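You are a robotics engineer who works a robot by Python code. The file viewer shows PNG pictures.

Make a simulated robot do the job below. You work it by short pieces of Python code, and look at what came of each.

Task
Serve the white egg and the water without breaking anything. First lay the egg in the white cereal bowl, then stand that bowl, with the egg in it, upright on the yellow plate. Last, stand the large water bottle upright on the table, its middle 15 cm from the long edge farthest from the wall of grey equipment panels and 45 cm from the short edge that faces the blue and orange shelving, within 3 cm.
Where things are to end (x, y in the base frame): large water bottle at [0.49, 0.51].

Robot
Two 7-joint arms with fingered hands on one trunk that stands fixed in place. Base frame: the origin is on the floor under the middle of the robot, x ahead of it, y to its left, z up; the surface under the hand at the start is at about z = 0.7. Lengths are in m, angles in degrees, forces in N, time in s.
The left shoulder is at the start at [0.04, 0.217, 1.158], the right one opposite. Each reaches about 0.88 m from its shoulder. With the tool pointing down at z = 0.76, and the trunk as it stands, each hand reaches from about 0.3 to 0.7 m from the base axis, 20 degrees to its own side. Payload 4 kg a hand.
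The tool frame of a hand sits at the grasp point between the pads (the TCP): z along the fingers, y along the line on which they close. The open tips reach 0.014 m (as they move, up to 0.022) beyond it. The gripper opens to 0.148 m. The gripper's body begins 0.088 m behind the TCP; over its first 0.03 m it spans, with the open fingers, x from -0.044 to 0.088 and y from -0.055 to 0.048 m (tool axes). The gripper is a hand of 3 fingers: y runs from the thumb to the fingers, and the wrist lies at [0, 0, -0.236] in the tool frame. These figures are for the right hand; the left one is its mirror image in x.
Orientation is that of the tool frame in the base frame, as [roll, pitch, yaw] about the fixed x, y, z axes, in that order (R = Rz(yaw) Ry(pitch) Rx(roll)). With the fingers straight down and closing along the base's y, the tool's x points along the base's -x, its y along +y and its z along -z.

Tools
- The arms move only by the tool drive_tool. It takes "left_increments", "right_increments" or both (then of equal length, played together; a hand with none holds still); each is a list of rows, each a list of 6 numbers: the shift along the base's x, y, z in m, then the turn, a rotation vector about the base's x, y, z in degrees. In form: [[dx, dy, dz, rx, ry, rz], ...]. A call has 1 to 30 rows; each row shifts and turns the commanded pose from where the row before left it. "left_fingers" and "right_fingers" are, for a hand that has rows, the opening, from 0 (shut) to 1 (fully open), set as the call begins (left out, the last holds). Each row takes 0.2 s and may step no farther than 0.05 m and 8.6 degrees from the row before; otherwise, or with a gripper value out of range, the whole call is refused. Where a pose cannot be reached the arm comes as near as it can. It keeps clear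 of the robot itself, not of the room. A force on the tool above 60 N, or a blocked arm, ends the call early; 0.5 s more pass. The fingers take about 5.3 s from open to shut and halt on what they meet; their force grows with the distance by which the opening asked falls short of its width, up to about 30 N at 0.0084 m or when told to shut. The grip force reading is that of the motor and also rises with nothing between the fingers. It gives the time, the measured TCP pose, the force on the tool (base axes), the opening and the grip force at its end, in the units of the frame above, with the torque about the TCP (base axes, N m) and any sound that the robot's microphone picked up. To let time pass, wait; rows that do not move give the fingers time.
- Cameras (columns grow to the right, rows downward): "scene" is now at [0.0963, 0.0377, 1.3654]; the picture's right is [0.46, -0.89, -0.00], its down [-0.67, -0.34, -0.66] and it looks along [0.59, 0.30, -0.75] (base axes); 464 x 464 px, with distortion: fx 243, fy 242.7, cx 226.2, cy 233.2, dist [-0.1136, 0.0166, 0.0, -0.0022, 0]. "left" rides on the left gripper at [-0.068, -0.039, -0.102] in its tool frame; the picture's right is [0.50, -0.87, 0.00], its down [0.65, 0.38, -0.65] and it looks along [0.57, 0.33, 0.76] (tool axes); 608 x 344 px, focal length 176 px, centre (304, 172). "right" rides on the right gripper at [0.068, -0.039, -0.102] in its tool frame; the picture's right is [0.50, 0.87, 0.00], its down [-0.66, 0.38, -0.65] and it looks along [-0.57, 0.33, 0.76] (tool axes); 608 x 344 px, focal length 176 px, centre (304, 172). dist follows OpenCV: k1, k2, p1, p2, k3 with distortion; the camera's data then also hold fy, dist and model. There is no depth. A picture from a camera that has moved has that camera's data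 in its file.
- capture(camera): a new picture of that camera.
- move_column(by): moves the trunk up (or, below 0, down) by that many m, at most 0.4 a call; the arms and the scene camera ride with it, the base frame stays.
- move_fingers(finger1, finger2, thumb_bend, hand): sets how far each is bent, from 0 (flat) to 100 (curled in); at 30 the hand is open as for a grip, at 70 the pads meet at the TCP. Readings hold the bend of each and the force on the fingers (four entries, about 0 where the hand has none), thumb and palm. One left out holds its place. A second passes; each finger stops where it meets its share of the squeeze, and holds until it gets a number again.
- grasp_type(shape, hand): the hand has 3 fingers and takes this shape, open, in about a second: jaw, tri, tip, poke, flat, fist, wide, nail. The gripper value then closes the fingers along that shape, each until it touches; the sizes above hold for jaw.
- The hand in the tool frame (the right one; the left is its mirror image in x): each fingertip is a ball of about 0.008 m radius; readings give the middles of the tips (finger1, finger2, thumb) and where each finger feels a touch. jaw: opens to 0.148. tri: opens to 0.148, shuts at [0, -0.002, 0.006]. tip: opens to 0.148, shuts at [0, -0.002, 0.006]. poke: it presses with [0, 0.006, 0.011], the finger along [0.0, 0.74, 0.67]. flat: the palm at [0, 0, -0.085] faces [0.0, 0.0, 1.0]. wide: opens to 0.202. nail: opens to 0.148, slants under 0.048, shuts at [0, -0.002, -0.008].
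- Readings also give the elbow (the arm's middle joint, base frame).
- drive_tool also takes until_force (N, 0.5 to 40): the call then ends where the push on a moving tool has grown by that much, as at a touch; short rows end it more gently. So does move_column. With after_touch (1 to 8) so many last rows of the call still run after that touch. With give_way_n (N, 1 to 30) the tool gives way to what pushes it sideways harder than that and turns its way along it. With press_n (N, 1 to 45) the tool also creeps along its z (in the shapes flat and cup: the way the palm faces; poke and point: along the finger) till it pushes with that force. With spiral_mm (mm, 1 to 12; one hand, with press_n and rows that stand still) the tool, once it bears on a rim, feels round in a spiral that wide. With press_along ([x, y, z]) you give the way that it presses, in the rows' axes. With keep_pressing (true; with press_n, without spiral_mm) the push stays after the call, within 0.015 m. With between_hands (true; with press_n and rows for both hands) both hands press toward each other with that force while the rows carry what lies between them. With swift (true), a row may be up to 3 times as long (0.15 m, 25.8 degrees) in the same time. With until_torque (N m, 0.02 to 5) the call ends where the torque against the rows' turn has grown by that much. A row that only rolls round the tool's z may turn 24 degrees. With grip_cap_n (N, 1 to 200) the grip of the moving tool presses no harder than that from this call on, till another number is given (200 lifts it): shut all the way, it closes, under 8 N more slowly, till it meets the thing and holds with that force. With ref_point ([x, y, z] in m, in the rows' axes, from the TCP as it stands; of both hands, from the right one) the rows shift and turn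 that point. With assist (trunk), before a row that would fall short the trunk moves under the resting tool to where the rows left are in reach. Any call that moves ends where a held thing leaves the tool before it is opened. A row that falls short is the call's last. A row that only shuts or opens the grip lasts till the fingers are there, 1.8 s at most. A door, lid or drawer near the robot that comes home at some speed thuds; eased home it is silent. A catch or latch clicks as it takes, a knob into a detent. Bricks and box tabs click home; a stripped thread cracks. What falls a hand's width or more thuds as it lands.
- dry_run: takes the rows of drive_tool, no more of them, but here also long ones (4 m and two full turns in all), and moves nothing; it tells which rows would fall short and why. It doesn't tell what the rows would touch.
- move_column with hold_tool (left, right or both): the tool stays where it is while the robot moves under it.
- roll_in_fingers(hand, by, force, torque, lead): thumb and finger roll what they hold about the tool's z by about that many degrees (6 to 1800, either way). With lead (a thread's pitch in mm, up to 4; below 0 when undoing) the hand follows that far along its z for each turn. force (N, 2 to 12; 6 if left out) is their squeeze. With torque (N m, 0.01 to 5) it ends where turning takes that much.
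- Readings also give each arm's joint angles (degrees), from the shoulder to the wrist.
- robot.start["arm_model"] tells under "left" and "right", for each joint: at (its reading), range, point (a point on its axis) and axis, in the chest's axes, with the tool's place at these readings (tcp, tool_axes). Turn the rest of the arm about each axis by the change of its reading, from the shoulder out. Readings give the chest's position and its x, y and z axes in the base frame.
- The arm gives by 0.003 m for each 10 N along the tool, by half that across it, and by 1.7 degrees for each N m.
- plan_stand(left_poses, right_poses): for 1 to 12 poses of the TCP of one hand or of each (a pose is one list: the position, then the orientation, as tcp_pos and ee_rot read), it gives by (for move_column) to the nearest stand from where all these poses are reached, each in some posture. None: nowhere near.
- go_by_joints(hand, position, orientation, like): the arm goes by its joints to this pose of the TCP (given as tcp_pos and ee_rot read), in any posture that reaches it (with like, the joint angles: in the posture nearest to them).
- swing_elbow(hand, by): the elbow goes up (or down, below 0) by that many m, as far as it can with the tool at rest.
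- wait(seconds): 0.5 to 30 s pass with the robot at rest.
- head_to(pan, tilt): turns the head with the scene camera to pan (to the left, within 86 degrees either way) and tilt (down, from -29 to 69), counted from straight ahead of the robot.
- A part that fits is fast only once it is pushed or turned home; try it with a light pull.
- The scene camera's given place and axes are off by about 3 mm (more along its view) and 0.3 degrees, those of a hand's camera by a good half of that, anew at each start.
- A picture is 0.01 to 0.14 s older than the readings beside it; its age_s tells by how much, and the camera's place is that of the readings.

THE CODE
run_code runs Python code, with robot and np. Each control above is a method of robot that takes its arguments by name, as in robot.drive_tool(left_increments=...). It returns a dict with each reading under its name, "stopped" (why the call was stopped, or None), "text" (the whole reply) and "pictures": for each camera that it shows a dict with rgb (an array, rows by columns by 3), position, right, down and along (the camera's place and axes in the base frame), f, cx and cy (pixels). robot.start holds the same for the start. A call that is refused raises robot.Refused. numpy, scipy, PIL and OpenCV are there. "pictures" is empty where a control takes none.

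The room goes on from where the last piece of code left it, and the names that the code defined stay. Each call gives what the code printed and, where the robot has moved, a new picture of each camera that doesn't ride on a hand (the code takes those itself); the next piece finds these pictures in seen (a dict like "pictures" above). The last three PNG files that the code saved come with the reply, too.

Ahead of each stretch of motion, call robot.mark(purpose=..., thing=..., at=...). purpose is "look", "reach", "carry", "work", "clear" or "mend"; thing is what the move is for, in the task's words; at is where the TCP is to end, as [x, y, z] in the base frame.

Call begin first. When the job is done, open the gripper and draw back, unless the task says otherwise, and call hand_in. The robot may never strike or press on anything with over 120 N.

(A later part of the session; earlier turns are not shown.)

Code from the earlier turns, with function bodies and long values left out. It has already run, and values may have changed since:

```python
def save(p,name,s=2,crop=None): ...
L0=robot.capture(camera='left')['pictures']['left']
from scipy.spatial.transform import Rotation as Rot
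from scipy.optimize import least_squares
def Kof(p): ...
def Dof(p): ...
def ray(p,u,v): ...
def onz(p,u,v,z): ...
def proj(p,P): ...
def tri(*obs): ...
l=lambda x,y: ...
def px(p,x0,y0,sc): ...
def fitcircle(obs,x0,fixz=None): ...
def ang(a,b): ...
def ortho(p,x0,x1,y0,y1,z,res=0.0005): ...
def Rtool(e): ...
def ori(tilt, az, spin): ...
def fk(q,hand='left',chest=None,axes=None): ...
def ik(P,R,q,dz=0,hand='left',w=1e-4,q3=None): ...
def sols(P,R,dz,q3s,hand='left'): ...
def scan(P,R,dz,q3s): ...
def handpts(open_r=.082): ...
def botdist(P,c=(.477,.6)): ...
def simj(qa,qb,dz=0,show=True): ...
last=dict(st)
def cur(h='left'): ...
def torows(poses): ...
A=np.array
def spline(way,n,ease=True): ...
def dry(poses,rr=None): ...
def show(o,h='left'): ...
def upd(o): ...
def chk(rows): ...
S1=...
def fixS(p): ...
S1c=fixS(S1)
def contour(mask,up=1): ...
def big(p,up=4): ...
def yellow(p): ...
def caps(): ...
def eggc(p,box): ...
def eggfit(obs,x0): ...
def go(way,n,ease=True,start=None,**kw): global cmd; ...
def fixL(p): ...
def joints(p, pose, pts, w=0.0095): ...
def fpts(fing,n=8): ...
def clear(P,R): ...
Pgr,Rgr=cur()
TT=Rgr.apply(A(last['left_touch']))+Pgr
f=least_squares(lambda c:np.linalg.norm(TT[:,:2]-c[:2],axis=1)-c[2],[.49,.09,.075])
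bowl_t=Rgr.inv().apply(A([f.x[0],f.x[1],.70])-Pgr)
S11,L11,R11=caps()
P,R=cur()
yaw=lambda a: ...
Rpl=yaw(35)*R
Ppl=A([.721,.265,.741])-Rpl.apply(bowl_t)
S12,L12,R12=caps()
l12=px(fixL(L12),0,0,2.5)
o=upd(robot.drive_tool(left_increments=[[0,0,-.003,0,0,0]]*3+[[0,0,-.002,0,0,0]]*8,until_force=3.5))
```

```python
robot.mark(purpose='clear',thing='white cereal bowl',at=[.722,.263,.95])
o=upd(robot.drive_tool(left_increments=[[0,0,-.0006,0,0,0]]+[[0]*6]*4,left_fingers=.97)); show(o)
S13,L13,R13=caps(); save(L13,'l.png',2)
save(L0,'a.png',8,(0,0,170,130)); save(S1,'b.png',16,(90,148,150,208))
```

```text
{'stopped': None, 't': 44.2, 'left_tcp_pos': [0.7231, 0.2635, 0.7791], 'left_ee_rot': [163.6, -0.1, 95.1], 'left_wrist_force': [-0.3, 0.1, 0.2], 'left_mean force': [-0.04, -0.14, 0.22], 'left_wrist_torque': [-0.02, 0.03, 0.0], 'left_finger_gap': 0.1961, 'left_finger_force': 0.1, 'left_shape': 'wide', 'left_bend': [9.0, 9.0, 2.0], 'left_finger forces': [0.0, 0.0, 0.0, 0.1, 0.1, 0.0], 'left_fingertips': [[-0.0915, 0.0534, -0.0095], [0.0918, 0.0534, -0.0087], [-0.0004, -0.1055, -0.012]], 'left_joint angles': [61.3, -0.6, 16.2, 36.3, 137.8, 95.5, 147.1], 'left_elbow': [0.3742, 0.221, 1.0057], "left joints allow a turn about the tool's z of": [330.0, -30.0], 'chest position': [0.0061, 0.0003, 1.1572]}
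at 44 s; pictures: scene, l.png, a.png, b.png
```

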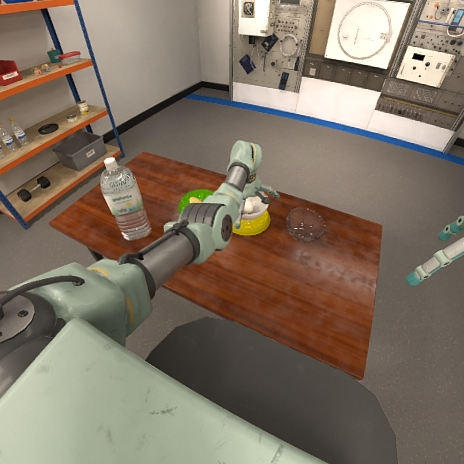

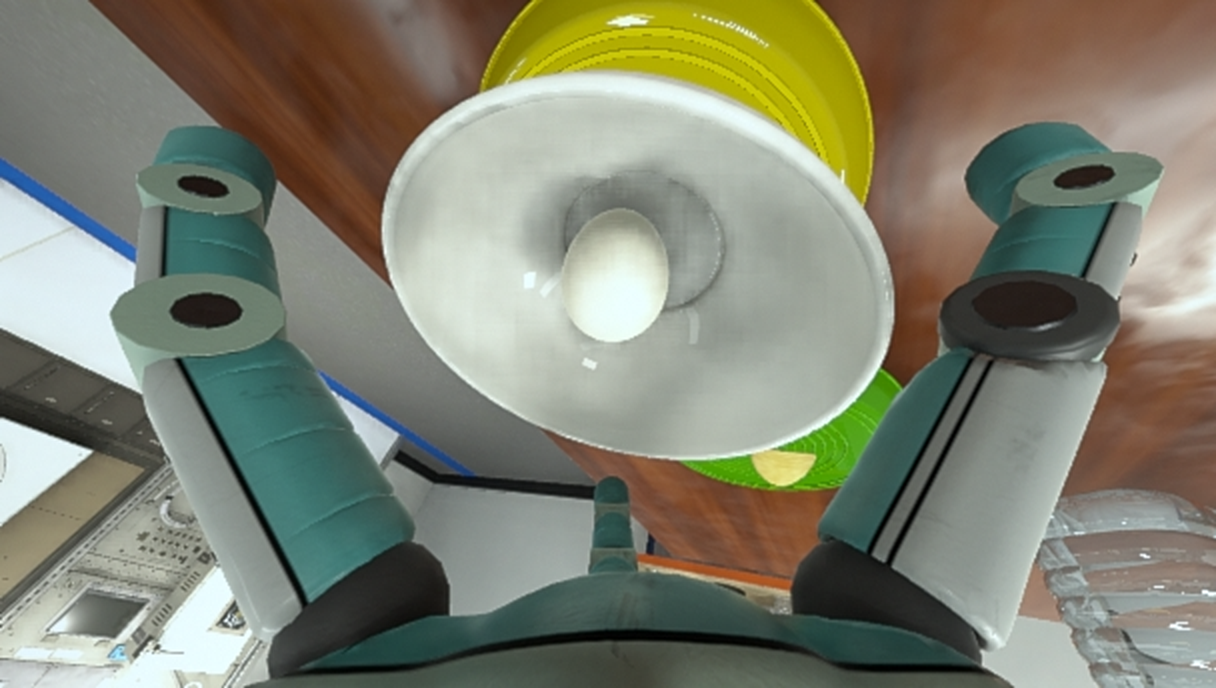

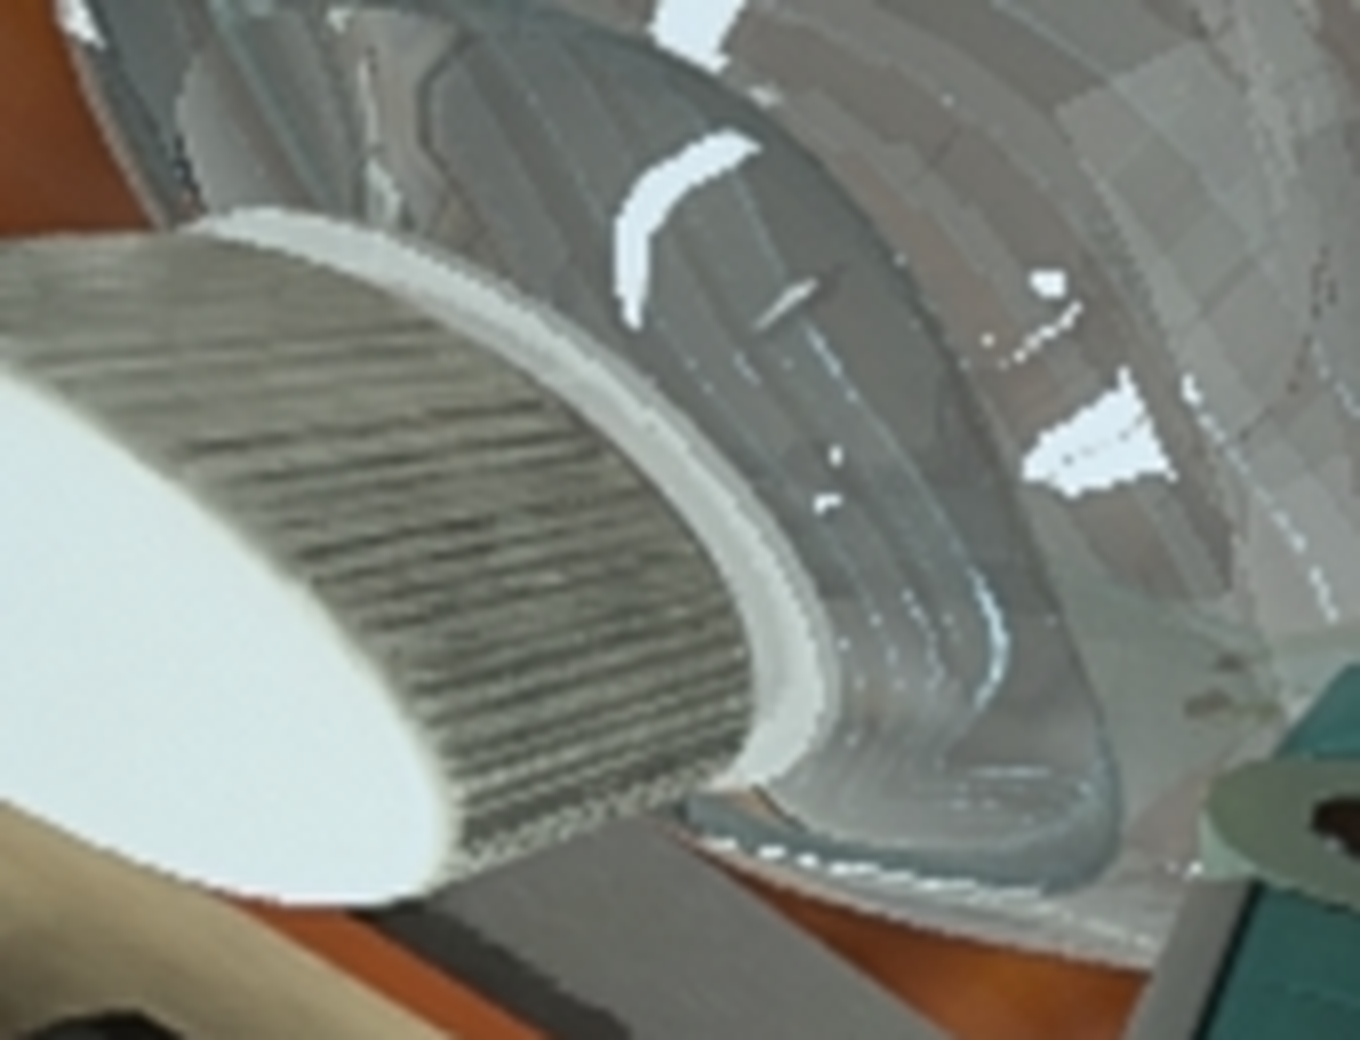

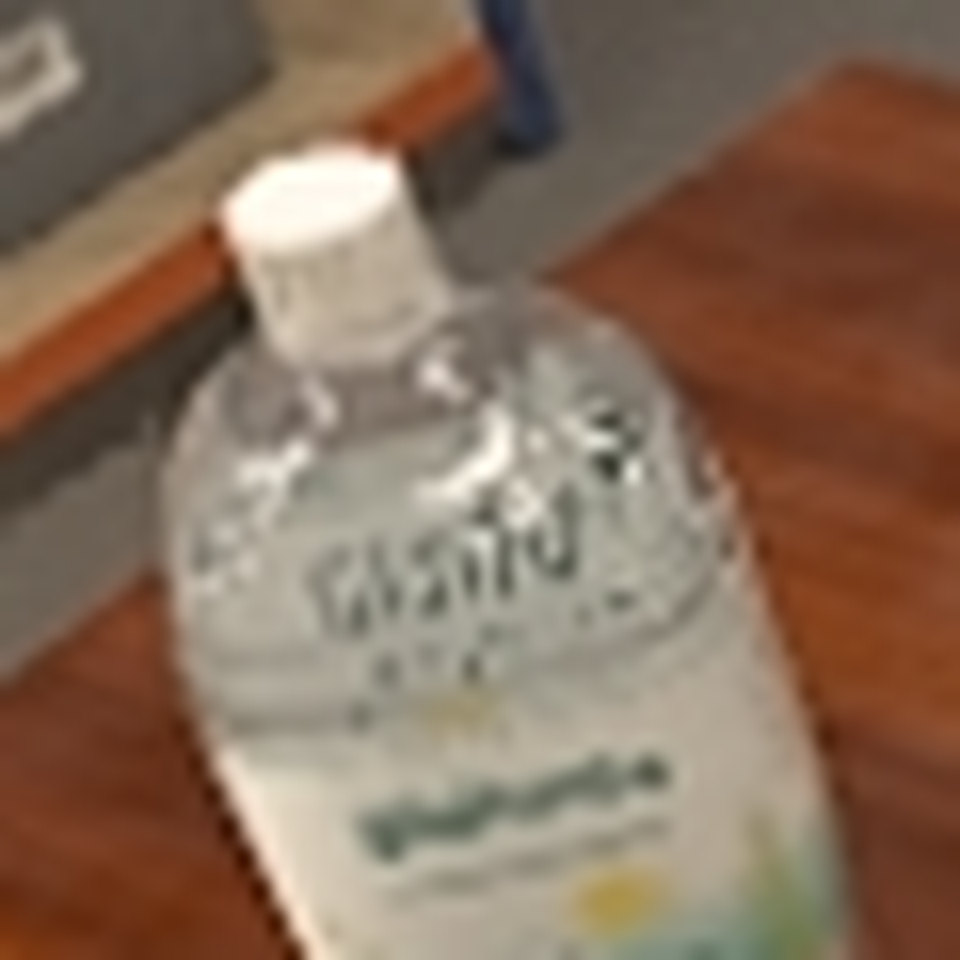

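```python
a8=px(fixL(L0),0,0,8); b16=px(S1c,90,148,16)
top=[a8(*c) for c in [(2,362),(150,460),(300,585),(400,710),(450,810),(430,885),(330,908),(180,878),(2,800)]]+[b16(*c) for c in [(220,212),(255,168),(335,143),(395,160),(395,195),(340,235),(260,250)]]
C,sd=fitcircle(top,[.477,.6,1.0,.015]); print(C,sd)
bot=[a8(*c) for c in [(200,232),(330,265),(480,345),(620,460),(720,580),(755,690),(735,760)]]
for z in (.985,.98,.975): print(z,fitcircle(bot,C,z))
P,R=cur()
for t,az,sp in [(0,0,-85),(5,40,-85),(10,40,-85),(15,40,-85)]:
    Rt=ori(t,az,sp); dz=.17
    p=spline([cur(),(A([.64,.42,1.03-dz]),ori((t+16)/2,20,sp)),(A([.479,.598,1.04-dz]),Rt)],14)+[(A([.479,.598,.995-dz]),Rt),(A([.48,.59,1.015-dz]),Rt),(A([.485,.55,1.02-dz]),Rt),(A([.49,.51,1.015-dz]),Rt),(A([.49,.51,.995-dz]),Rt),(A([.49,.51,1.05-dz]),Rt)]
    print(t,dry(p))
```

```text
[0.4812 0.6032 1.0018 0.0169] 0.0012143838261541825
0.985 (array([0.4783, 0.5985, 1.0018, 0.0156]), np.float64(0.0001585761934840465))
0.98 (array([0.4806, 0.6043, 1.0018, 0.0164]), np.float64(0.00016612373032569175))
0.975 (array([0.4828, 0.61  , 1.0112, 0.0171]), np.float64(0.00017367126712272997))
0 every row is in reach
5 every row is in reach
10 every row is in reach
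15 every row is in reach
at 44 s; pictures: scene
```

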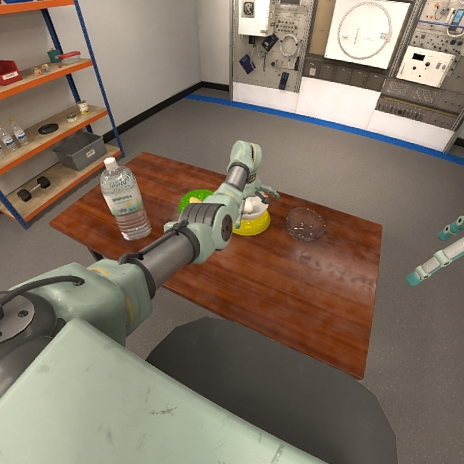

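```python
o=upd(robot.move_column(by=.17)); show(o)
Rt=ori(0,0,-85); capP=A([.481,.603,1.002])
way=[(A([.64,.42,1.035]),ori(7,20,-85)),(capP+[0,0,.04],Rt)]
print([round(botdist(R.apply(handpts(.07))+p,capP[:2]),3) for p,R in spline([cur()]+way,16)])
robot.mark(purpose='reach',thing='large water bottle',at=[.481,.603,.993])
go(way,16,left_fingers=.32)
S14,L14,R14=caps(); save(L14,'l.png',2.5); save(S14,'s.png',5,(60,150,340,370))
```

```text
{'stopped': None, 't': 46.9, 'left_tcp_pos': [0.723, 0.2625, 0.9478], 'left_ee_rot': [163.6, -0.1, 95.1], 'left_wrist_force': [-0.6, 0.2, -0.4], 'left_wrist_torque': [0.01, 0.0, -0.01], 'left_finger_gap': 0.1961, 'left_finger_force': 0.1, 'left_shape': 'wide', 'left_bend': [9.0, 9.0, 2.0], 'left_finger forces': [0.0, 0.0, 0.0, 0.0, 0.1, 0.1], 'left_fingertips': [[-0.0915, 0.0534, -0.0095], [0.0918, 0.0534, -0.0087], [-0.0004, -0.1055, -0.012]], 'left_joint angles': [61.0, -0.4, 15.3, 36.6, 138.4, 95.8, 147.3], 'left_elbow': [0.3737, 0.223, 1.1763], 'chest position': [0.0073, -0.0015, 1.328]}
[np.float64(0.318), np.float64(0.311), np.float64(0.297), np.float64(0.276), np.float64(0.25), np.float64(0.226), np.float64(0.203), np.float64(0.18), np.float64(0.158), np.float64(0.136), np.float64(0.11), np.float64(0.082), np.float64(0.058), np.float64(0.046), np.float64(0.048), np.float64(0.056), np.float64(0.061)]
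{'stopped': None, 't': 51.2, 'left_tcp_pos': [0.4797, 0.6053, 1.0456], 'left_ee_rot': [-179.9, 0.0, 95.3], 'left_wrist_force': [-0.3, 0.3, 0.8], 'left_wrist_torque': [0.0, -0.03, -0.01], 'left_finger_gap': 0.0649, 'left_finger_force': 0.0, 'left_shape': 'wide', 'left_bend': [53.0, 53.0, 53.0], 'left_finger forces': [0.0, 0.0, 0.0, 0.1, 0.1, 0.0], 'left_fingertips': [[-0.0346, 0.0198, 0.0061], [0.035, 0.0202, 0.0057], [-0.0003, -0.0393, 0.0055]], 'left_joint angles': [47.6, 46.0, 3.9, 61.8, 138.9, 159.9, 89.5], 'left_elbow': [0.2466, 0.4801, 1.1867], "left joints allow a turn about the tool's z of": [280.0, -90.0], 'chest position': [0.0064, -0.0001, 1.3268]}
at 51 s; pictures: scene, l.png, s.png
```

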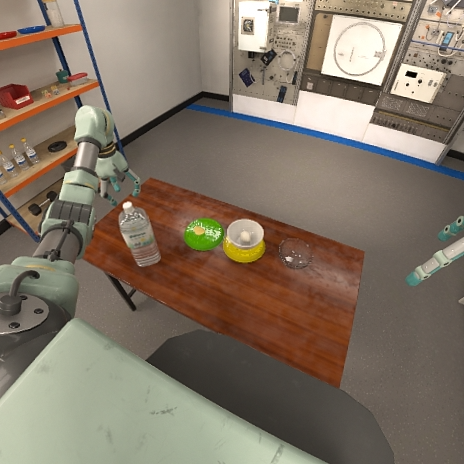

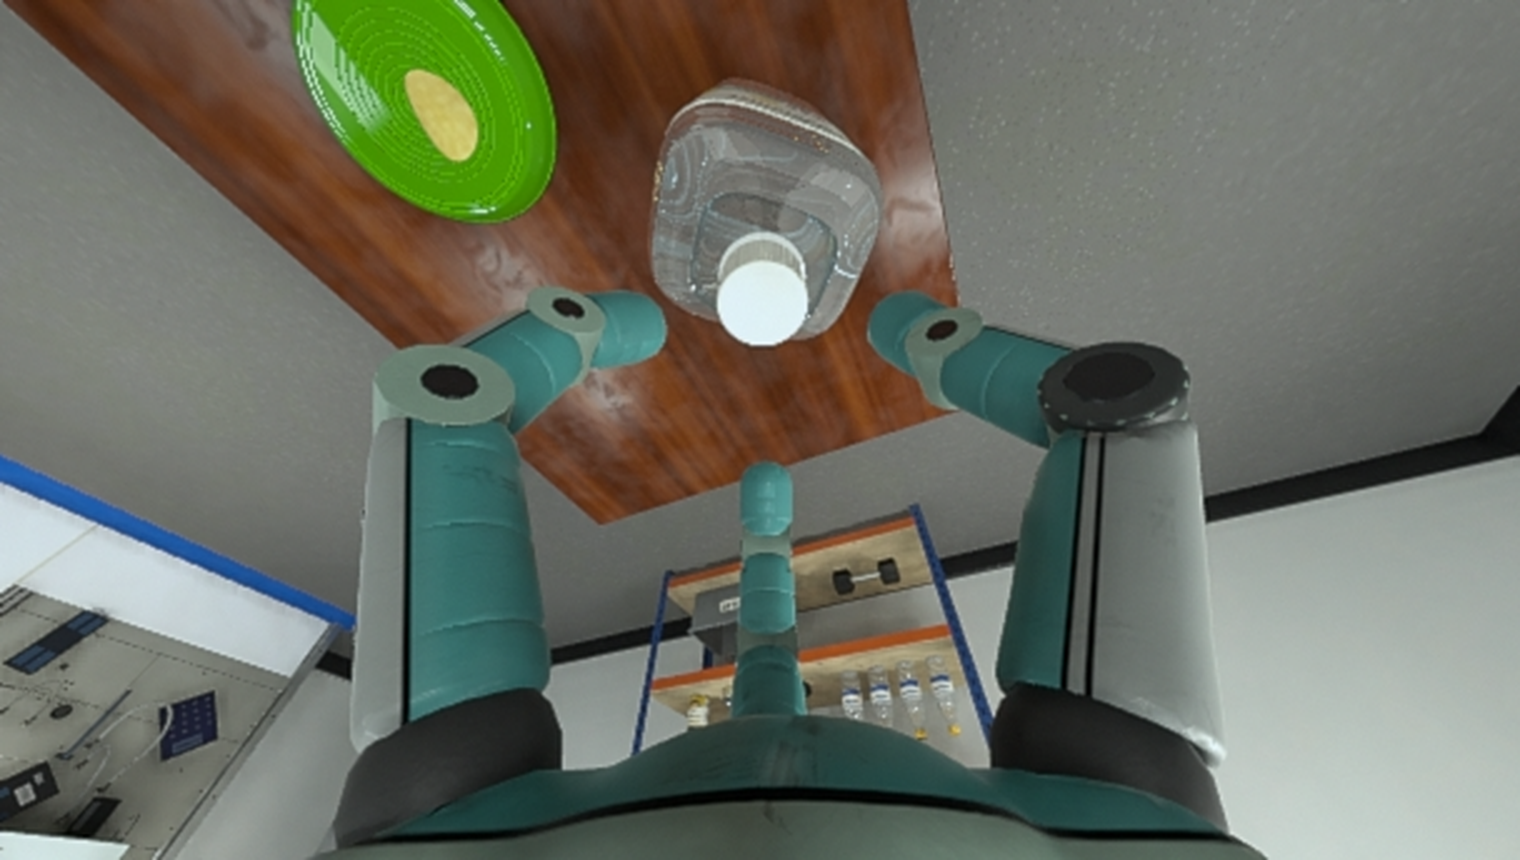

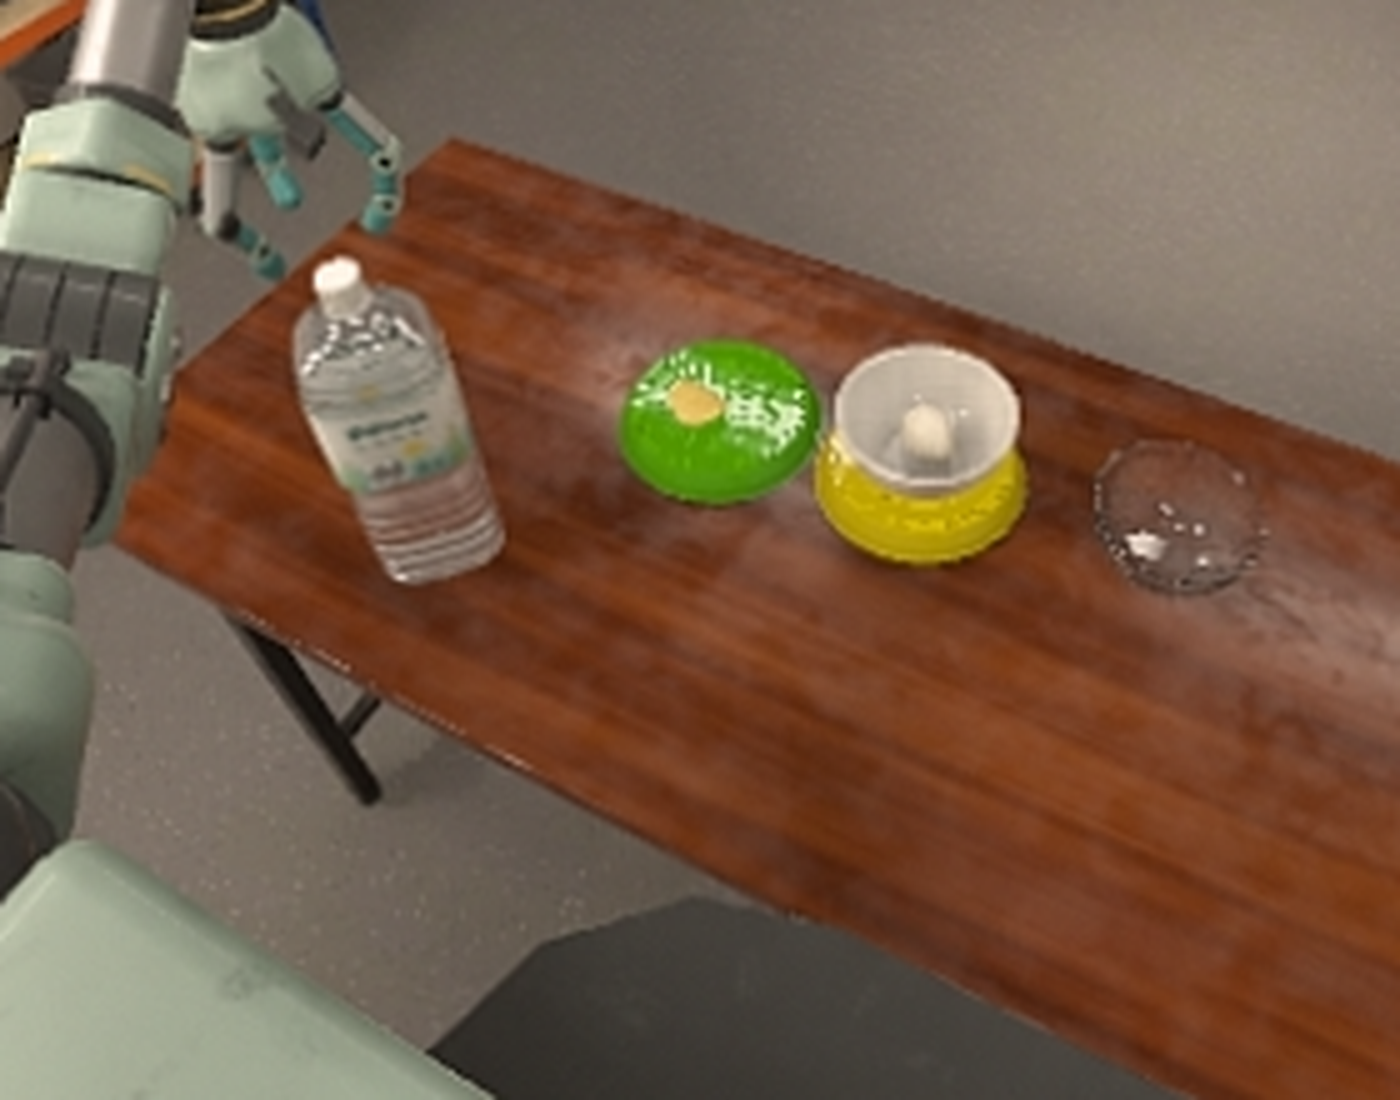

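```python
L14=robot.capture(camera='left')['pictures']['left']; save(L14,'l.png',16,(275,85,335,145))
l14=px(fixL(L14),0,0,2.5)
t14=[l14(*c) for c in [(717,302),(730,272),(762,260),(795,273),(808,303),(795,334),(762,346),(730,333)]]
print(fitcircle(t14+top,C),fitcircle(t14+top[:9],C),fitcircle(t14,C,1.002))
s5=px(fixS(S14),60,150,5); print(tri(l14(762,303),s5(337,275)))
print('table',[onz(*l14(*c),.7) for c in [(908,2),(957,300),(601,523),(950,411)]])
```

```text
(array([0.4764, 0.5946, 1.0072, 0.0156]), np.float64(0.0013526066369081583)) (array([0.4758, 0.5931, 1.0095, 0.0151]), np.float64(0.00018957458982202992)) (array([0.4771, 0.5963, 1.0112, 0.016 ]), np.float64(0.0001164158355438611))
(array([0.4766, 0.5919, 1.008 ]), [0.0012, 0.0012])
table [array([0.3408, 0.5544, 0.7   ]), array([0.3428, 0.8048, 0.7   ]), array([0.9326, 0.9588, 0.7   ]), array([0.3738, 0.9566, 0.7   ])]
at 51 s; pictures: l.png
```

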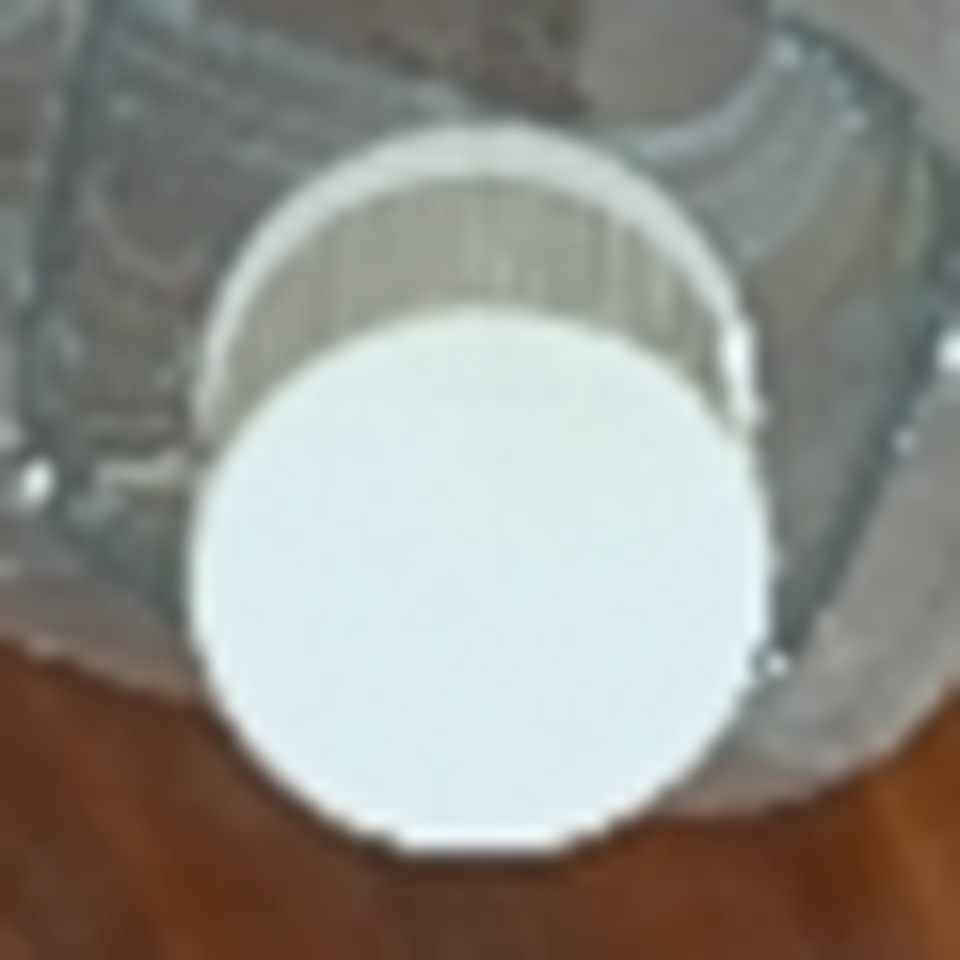

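```python
robot.mark(purpose='reach',thing='large water bottle',at=[.476,.593,.999])
go([(A([.477,.595,1.022]),Rt),(A([.476,.5932,.9985]),Rt)],6)
L15=robot.capture(camera='left')['pictures']['left']; save(L15,'l0.png',2)
if max(last['left_finger forces'])<.5 and np.linalg.norm(cur()[0]-[.476,.5932,.9985])<.004:
    o=upd(robot.drive_tool(left_increments=[[0]*6]*2,left_fingers=0,grip_cap_n=30)); show(o)
S16,L16,R16=caps(); save(L16,'l.png',2.5); save(S16,'s.png',10,(80,170,190,280))
```

```text
{'stopped': None, 't': 53.0, 'left_tcp_pos': [0.4796, 0.592, 0.9962], 'left_ee_rot': [-179.9, 0.2, 94.9], 'left_wrist_force': [-0.7, 0.2, 0.6], 'left_wrist_torque': [-0.01, 0.02, 0.02], 'left_finger_gap': 0.0649, 'left_finger_force': 0.0, 'left_shape': 'wide', 'left_bend': [53.0, 53.0, 53.0], 'left_finger forces': [0.0, 0.1, 0.0, 0.0, 0.1, 0.0], 'left_fingertips': [[-0.0346, 0.0198, 0.0061], [0.035, 0.0202, 0.0057], [-0.0003, -0.0393, 0.0055]], 'left_joint angles': [41.5, 41.3, 10.2, 63.9, 140.3, 152.4, 94.3], 'left_elbow': [0.2414, 0.4562, 1.1465], "left joints allow a turn about the tool's z of": [280.0, -100.0], 'chest position': [0.0064, -0.0004, 1.3267]}
at 53 s; pictures: scene, l0.png, l.png, s.png
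```

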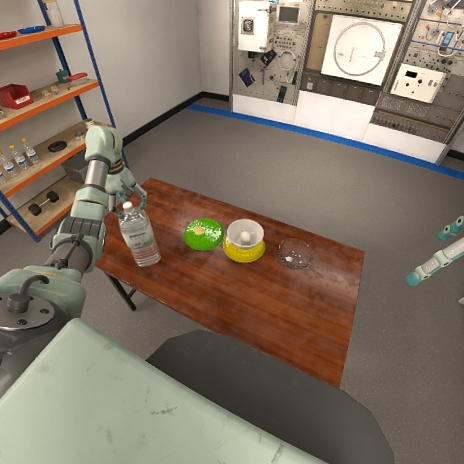

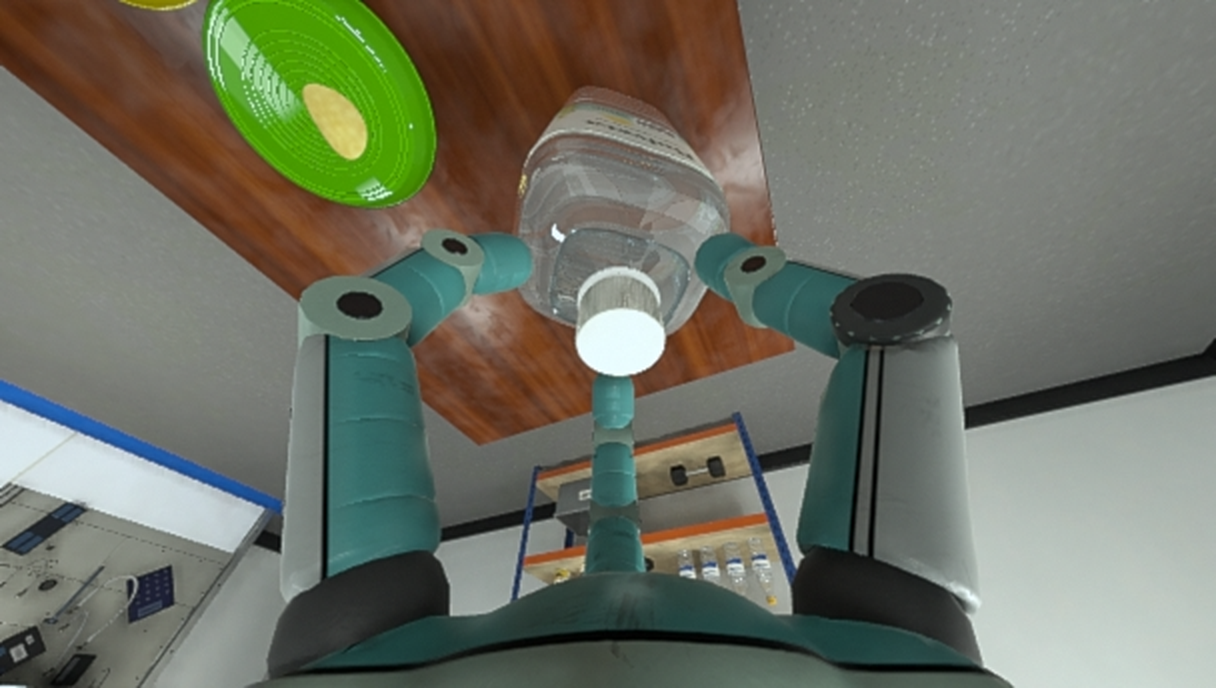

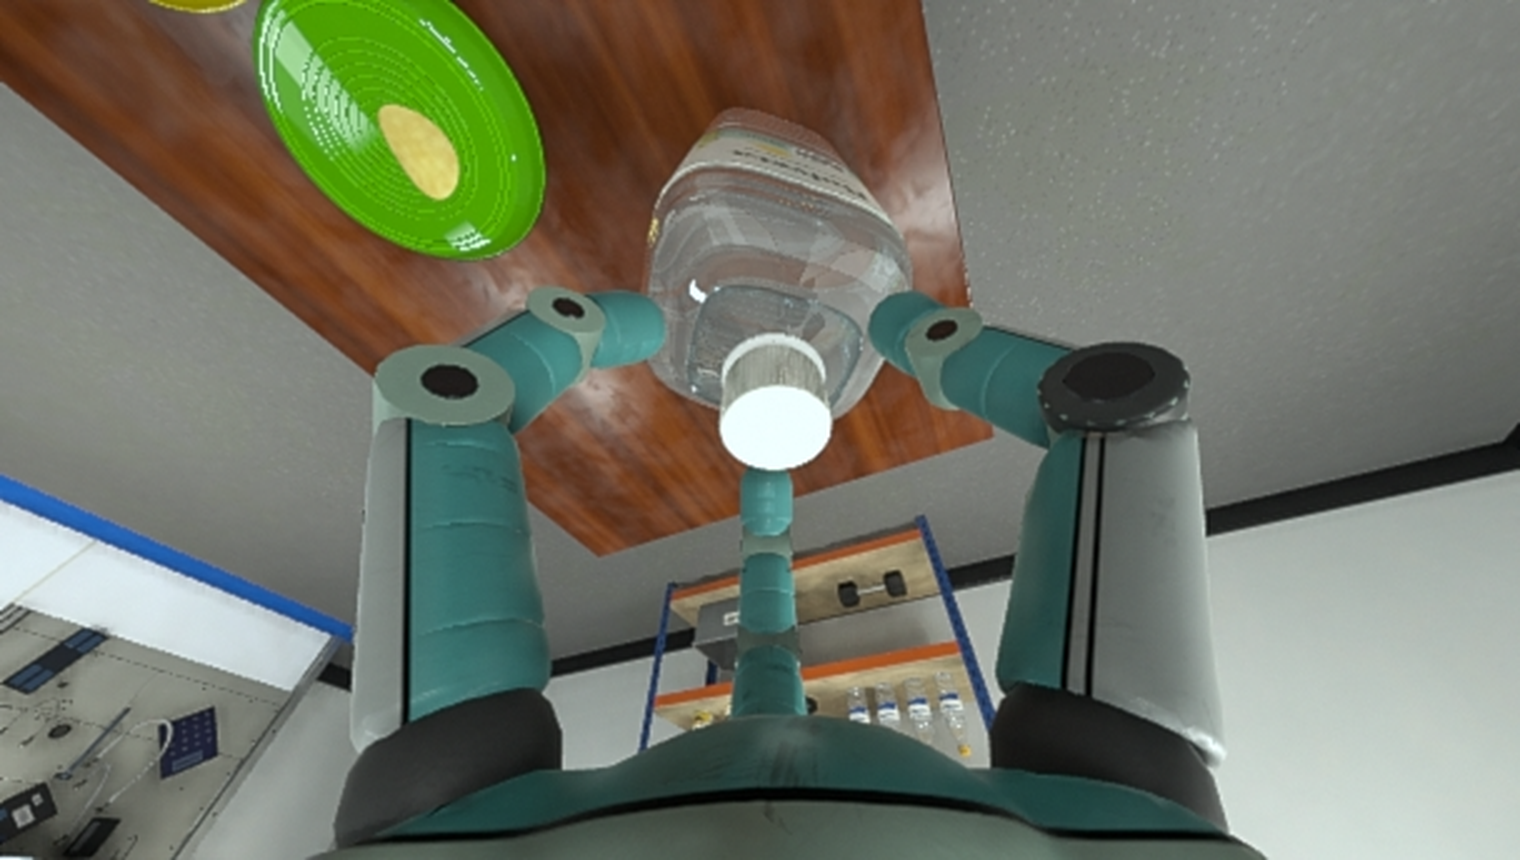

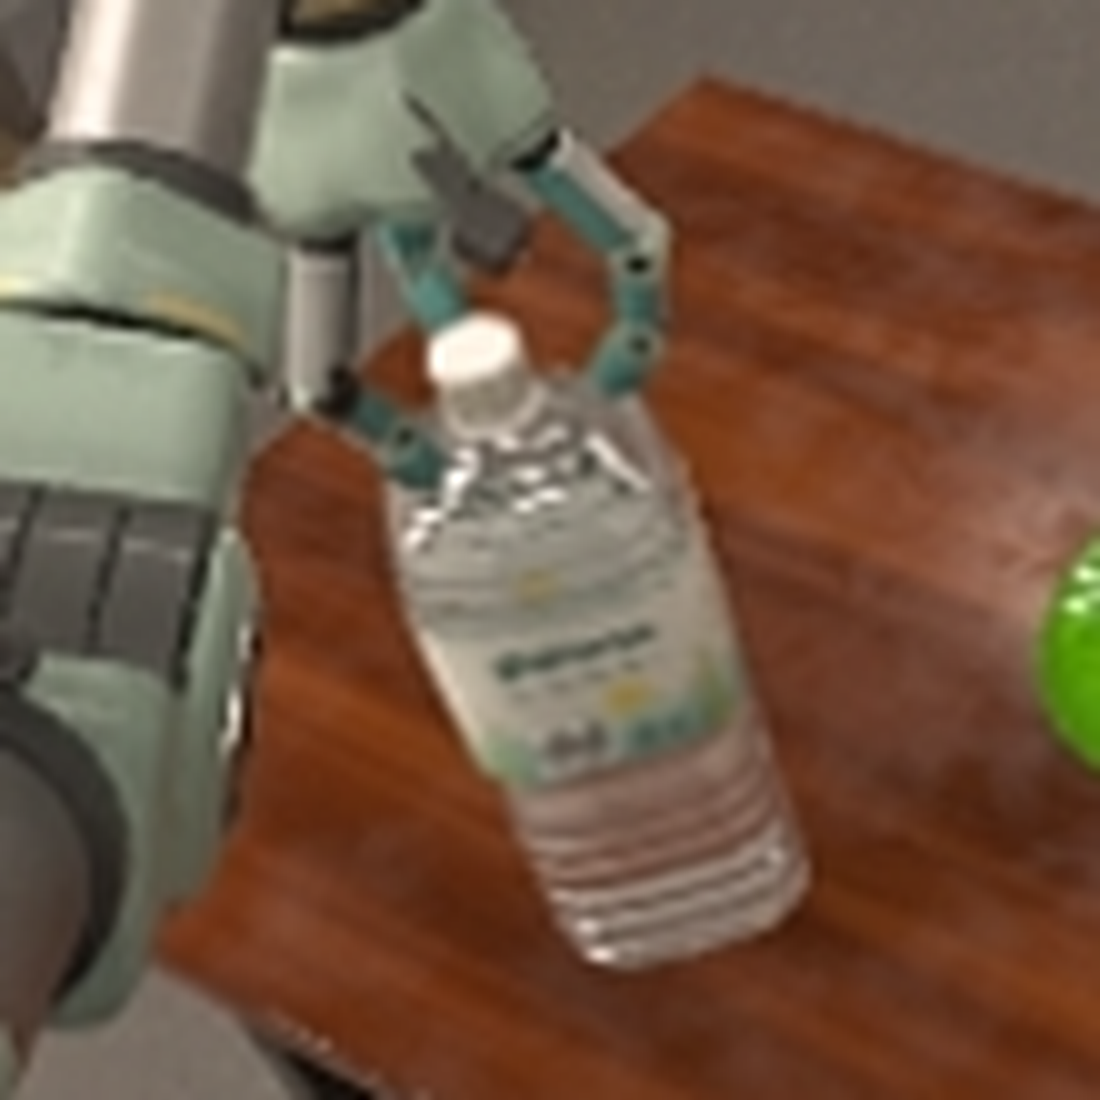

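```python
l16=px(fixL(L16),0,0,2.5)
t16=[l16(*c) for c in [(719,425),(735,397),(776,386),(817,399),(832,428),(815,458),(775,470),(735,456)]]
C2,sd=fitcircle(t16+t14+top[:9],C); print(C2,sd,fitcircle(t16,C2,1.009))
P,R=cur(); d=A([C2[0],C2[1],.998])-P; print(d)
o=upd(robot.drive_tool(left_increments=[d.tolist()+[0,0,0]]+[[0]*6]*7,left_fingers=0,grip_cap_n=30)); show(o)
S17,L17,R17=caps(); save(L17,'l.png',5,(190,30,420,230))
```

```text
[0.4754 0.5925 1.0097 0.0149] 0.0005561230807918871 (array([0.475 , 0.5922, 1.0097, 0.0149]), np.float64(0.00027372111127341273))
[-0.0042  0.0005  0.0018]
{'stopped': None, 't': 55.2, 'left_tcp_pos': [0.4719, 0.5924, 0.9991], 'left_ee_rot': [-180.0, 0.3, 94.8], 'left_wrist_force': [-1.4, -1.2, 0.6], 'left_mean force': [0.11, 0.1, 0.18], 'left_wrist_torque': [0.02, 0.02, -0.01], 'left_finger_gap': 0.0249, 'left_finger_force': 21.0, 'left_shape': 'wide', 'left_bend': [65.0, 61.0, 65.0], 'left_finger forces': [15.1, 16.3, 0.0, 0.0, 16.8, 0.1], 'left_fingertips': [[-0.0169, 0.009, 0.0053], [0.0218, 0.0128, 0.0048], [-0.0001, -0.0156, 0.0053]], 'left_touch': [[-0.0107, 0.0073, 0.0052], [0.0175, 0.0101, 0.0053], [0.0, -0.0116, 0.0047]], 'left_joint angles': [40.4, 42.0, 9.9, 65.4, 140.6, 154.0, 93.9], 'left_elbow': [0.2366, 0.462, 1.145], "left joints allow a turn about the tool's z of": [280.0, -100.0], 'chest position': [0.0067, -0.0002, 1.3267]}
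at 55 s; pictures: scene, l.png
```

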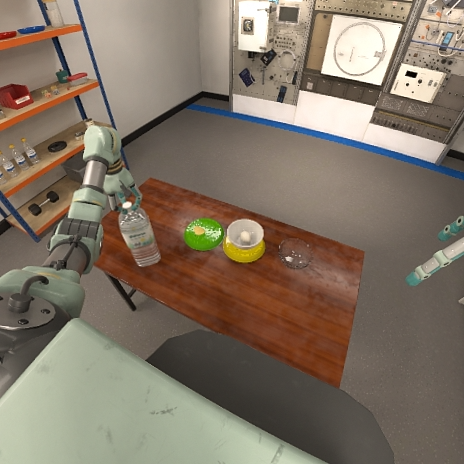

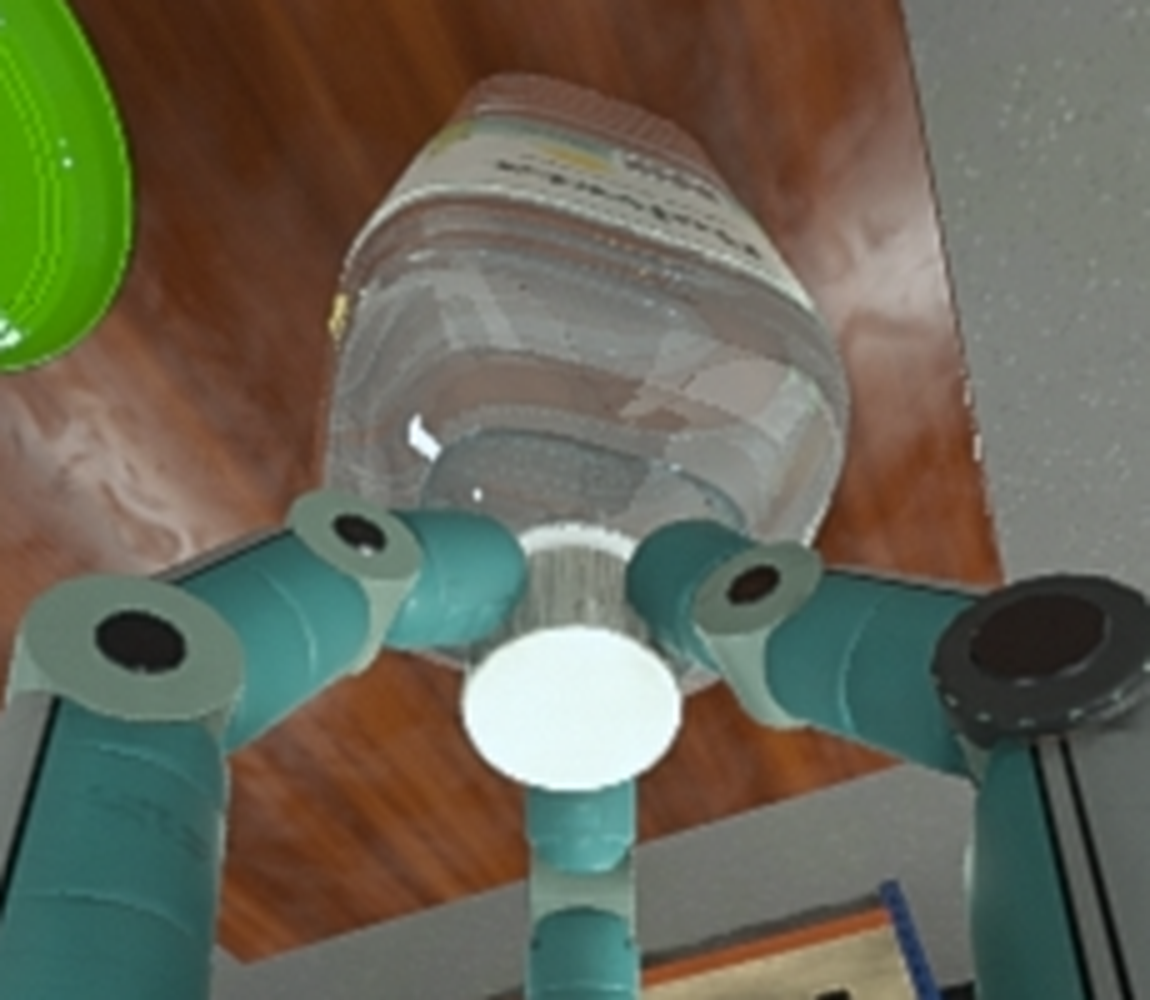

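```python
Pbg,Rbg=cur(); TT=Rbg.apply(A(last['left_touch']))+Pbg
f=least_squares(lambda c:np.linalg.norm(TT[:,:2]-c[:2],axis=1)-c[2],[.476,.593,.015]); print(f.x); off=f.x[:2]-Pbg[:2]
robot.mark(purpose='carry',thing='large water bottle',at=[.487,.508,.999])
o=upd(robot.drive_tool(left_increments=[[0]*6]+[[0,0,z,0,0,0] for z in (.002,.003,.004,.005,.004,.002)])); show(o)
S18,L18,R18=caps(); save(L18,'l.png',5,(190,30,420,230)); save(S18,'s.png',10,(80,170,190,280))
```

```text
[0.4747 0.5966 0.0152]
{'stopped': None, 't': 57.9, 'left_tcp_pos': [0.4726, 0.5929, 1.0181], 'left_ee_rot': [-179.6, 0.3, 94.8], 'left_wrist_force': [-0.1, -0.1, -20.3], 'left_wrist_torque': [-0.09, 0.06, 0.04], 'left_finger_gap': 0.0242, 'left_finger_force': 29.6, 'left_shape': 'wide', 'left_bend': [65.0, 61.0, 65.0], 'left_finger forces': [23.0, 26.7, 0.0, 0.0, 25.3, 0.0], 'left_fingertips': [[-0.0152, 0.009, 0.0046], [0.0218, 0.0128, 0.0048], [-0.0002, -0.0152, 0.0051]], 'left_touch': [[-0.0112, 0.0073, 0.0052], [0.0173, 0.0108, 0.0045], [0.0003, -0.0101, 0.0051]], 'left_joint angles': [41.4, 45.1, 5.8, 67.6, 140.8, 160.0, 92.1], 'left_elbow': [0.2323, 0.4759, 1.1573], "left joints allow a turn about the tool's z of": [280.0, -80.0], 'chest position': [0.0065, 0.0031, 1.3274]}
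at 58 s; pictures: scene, l.png, s.png
```

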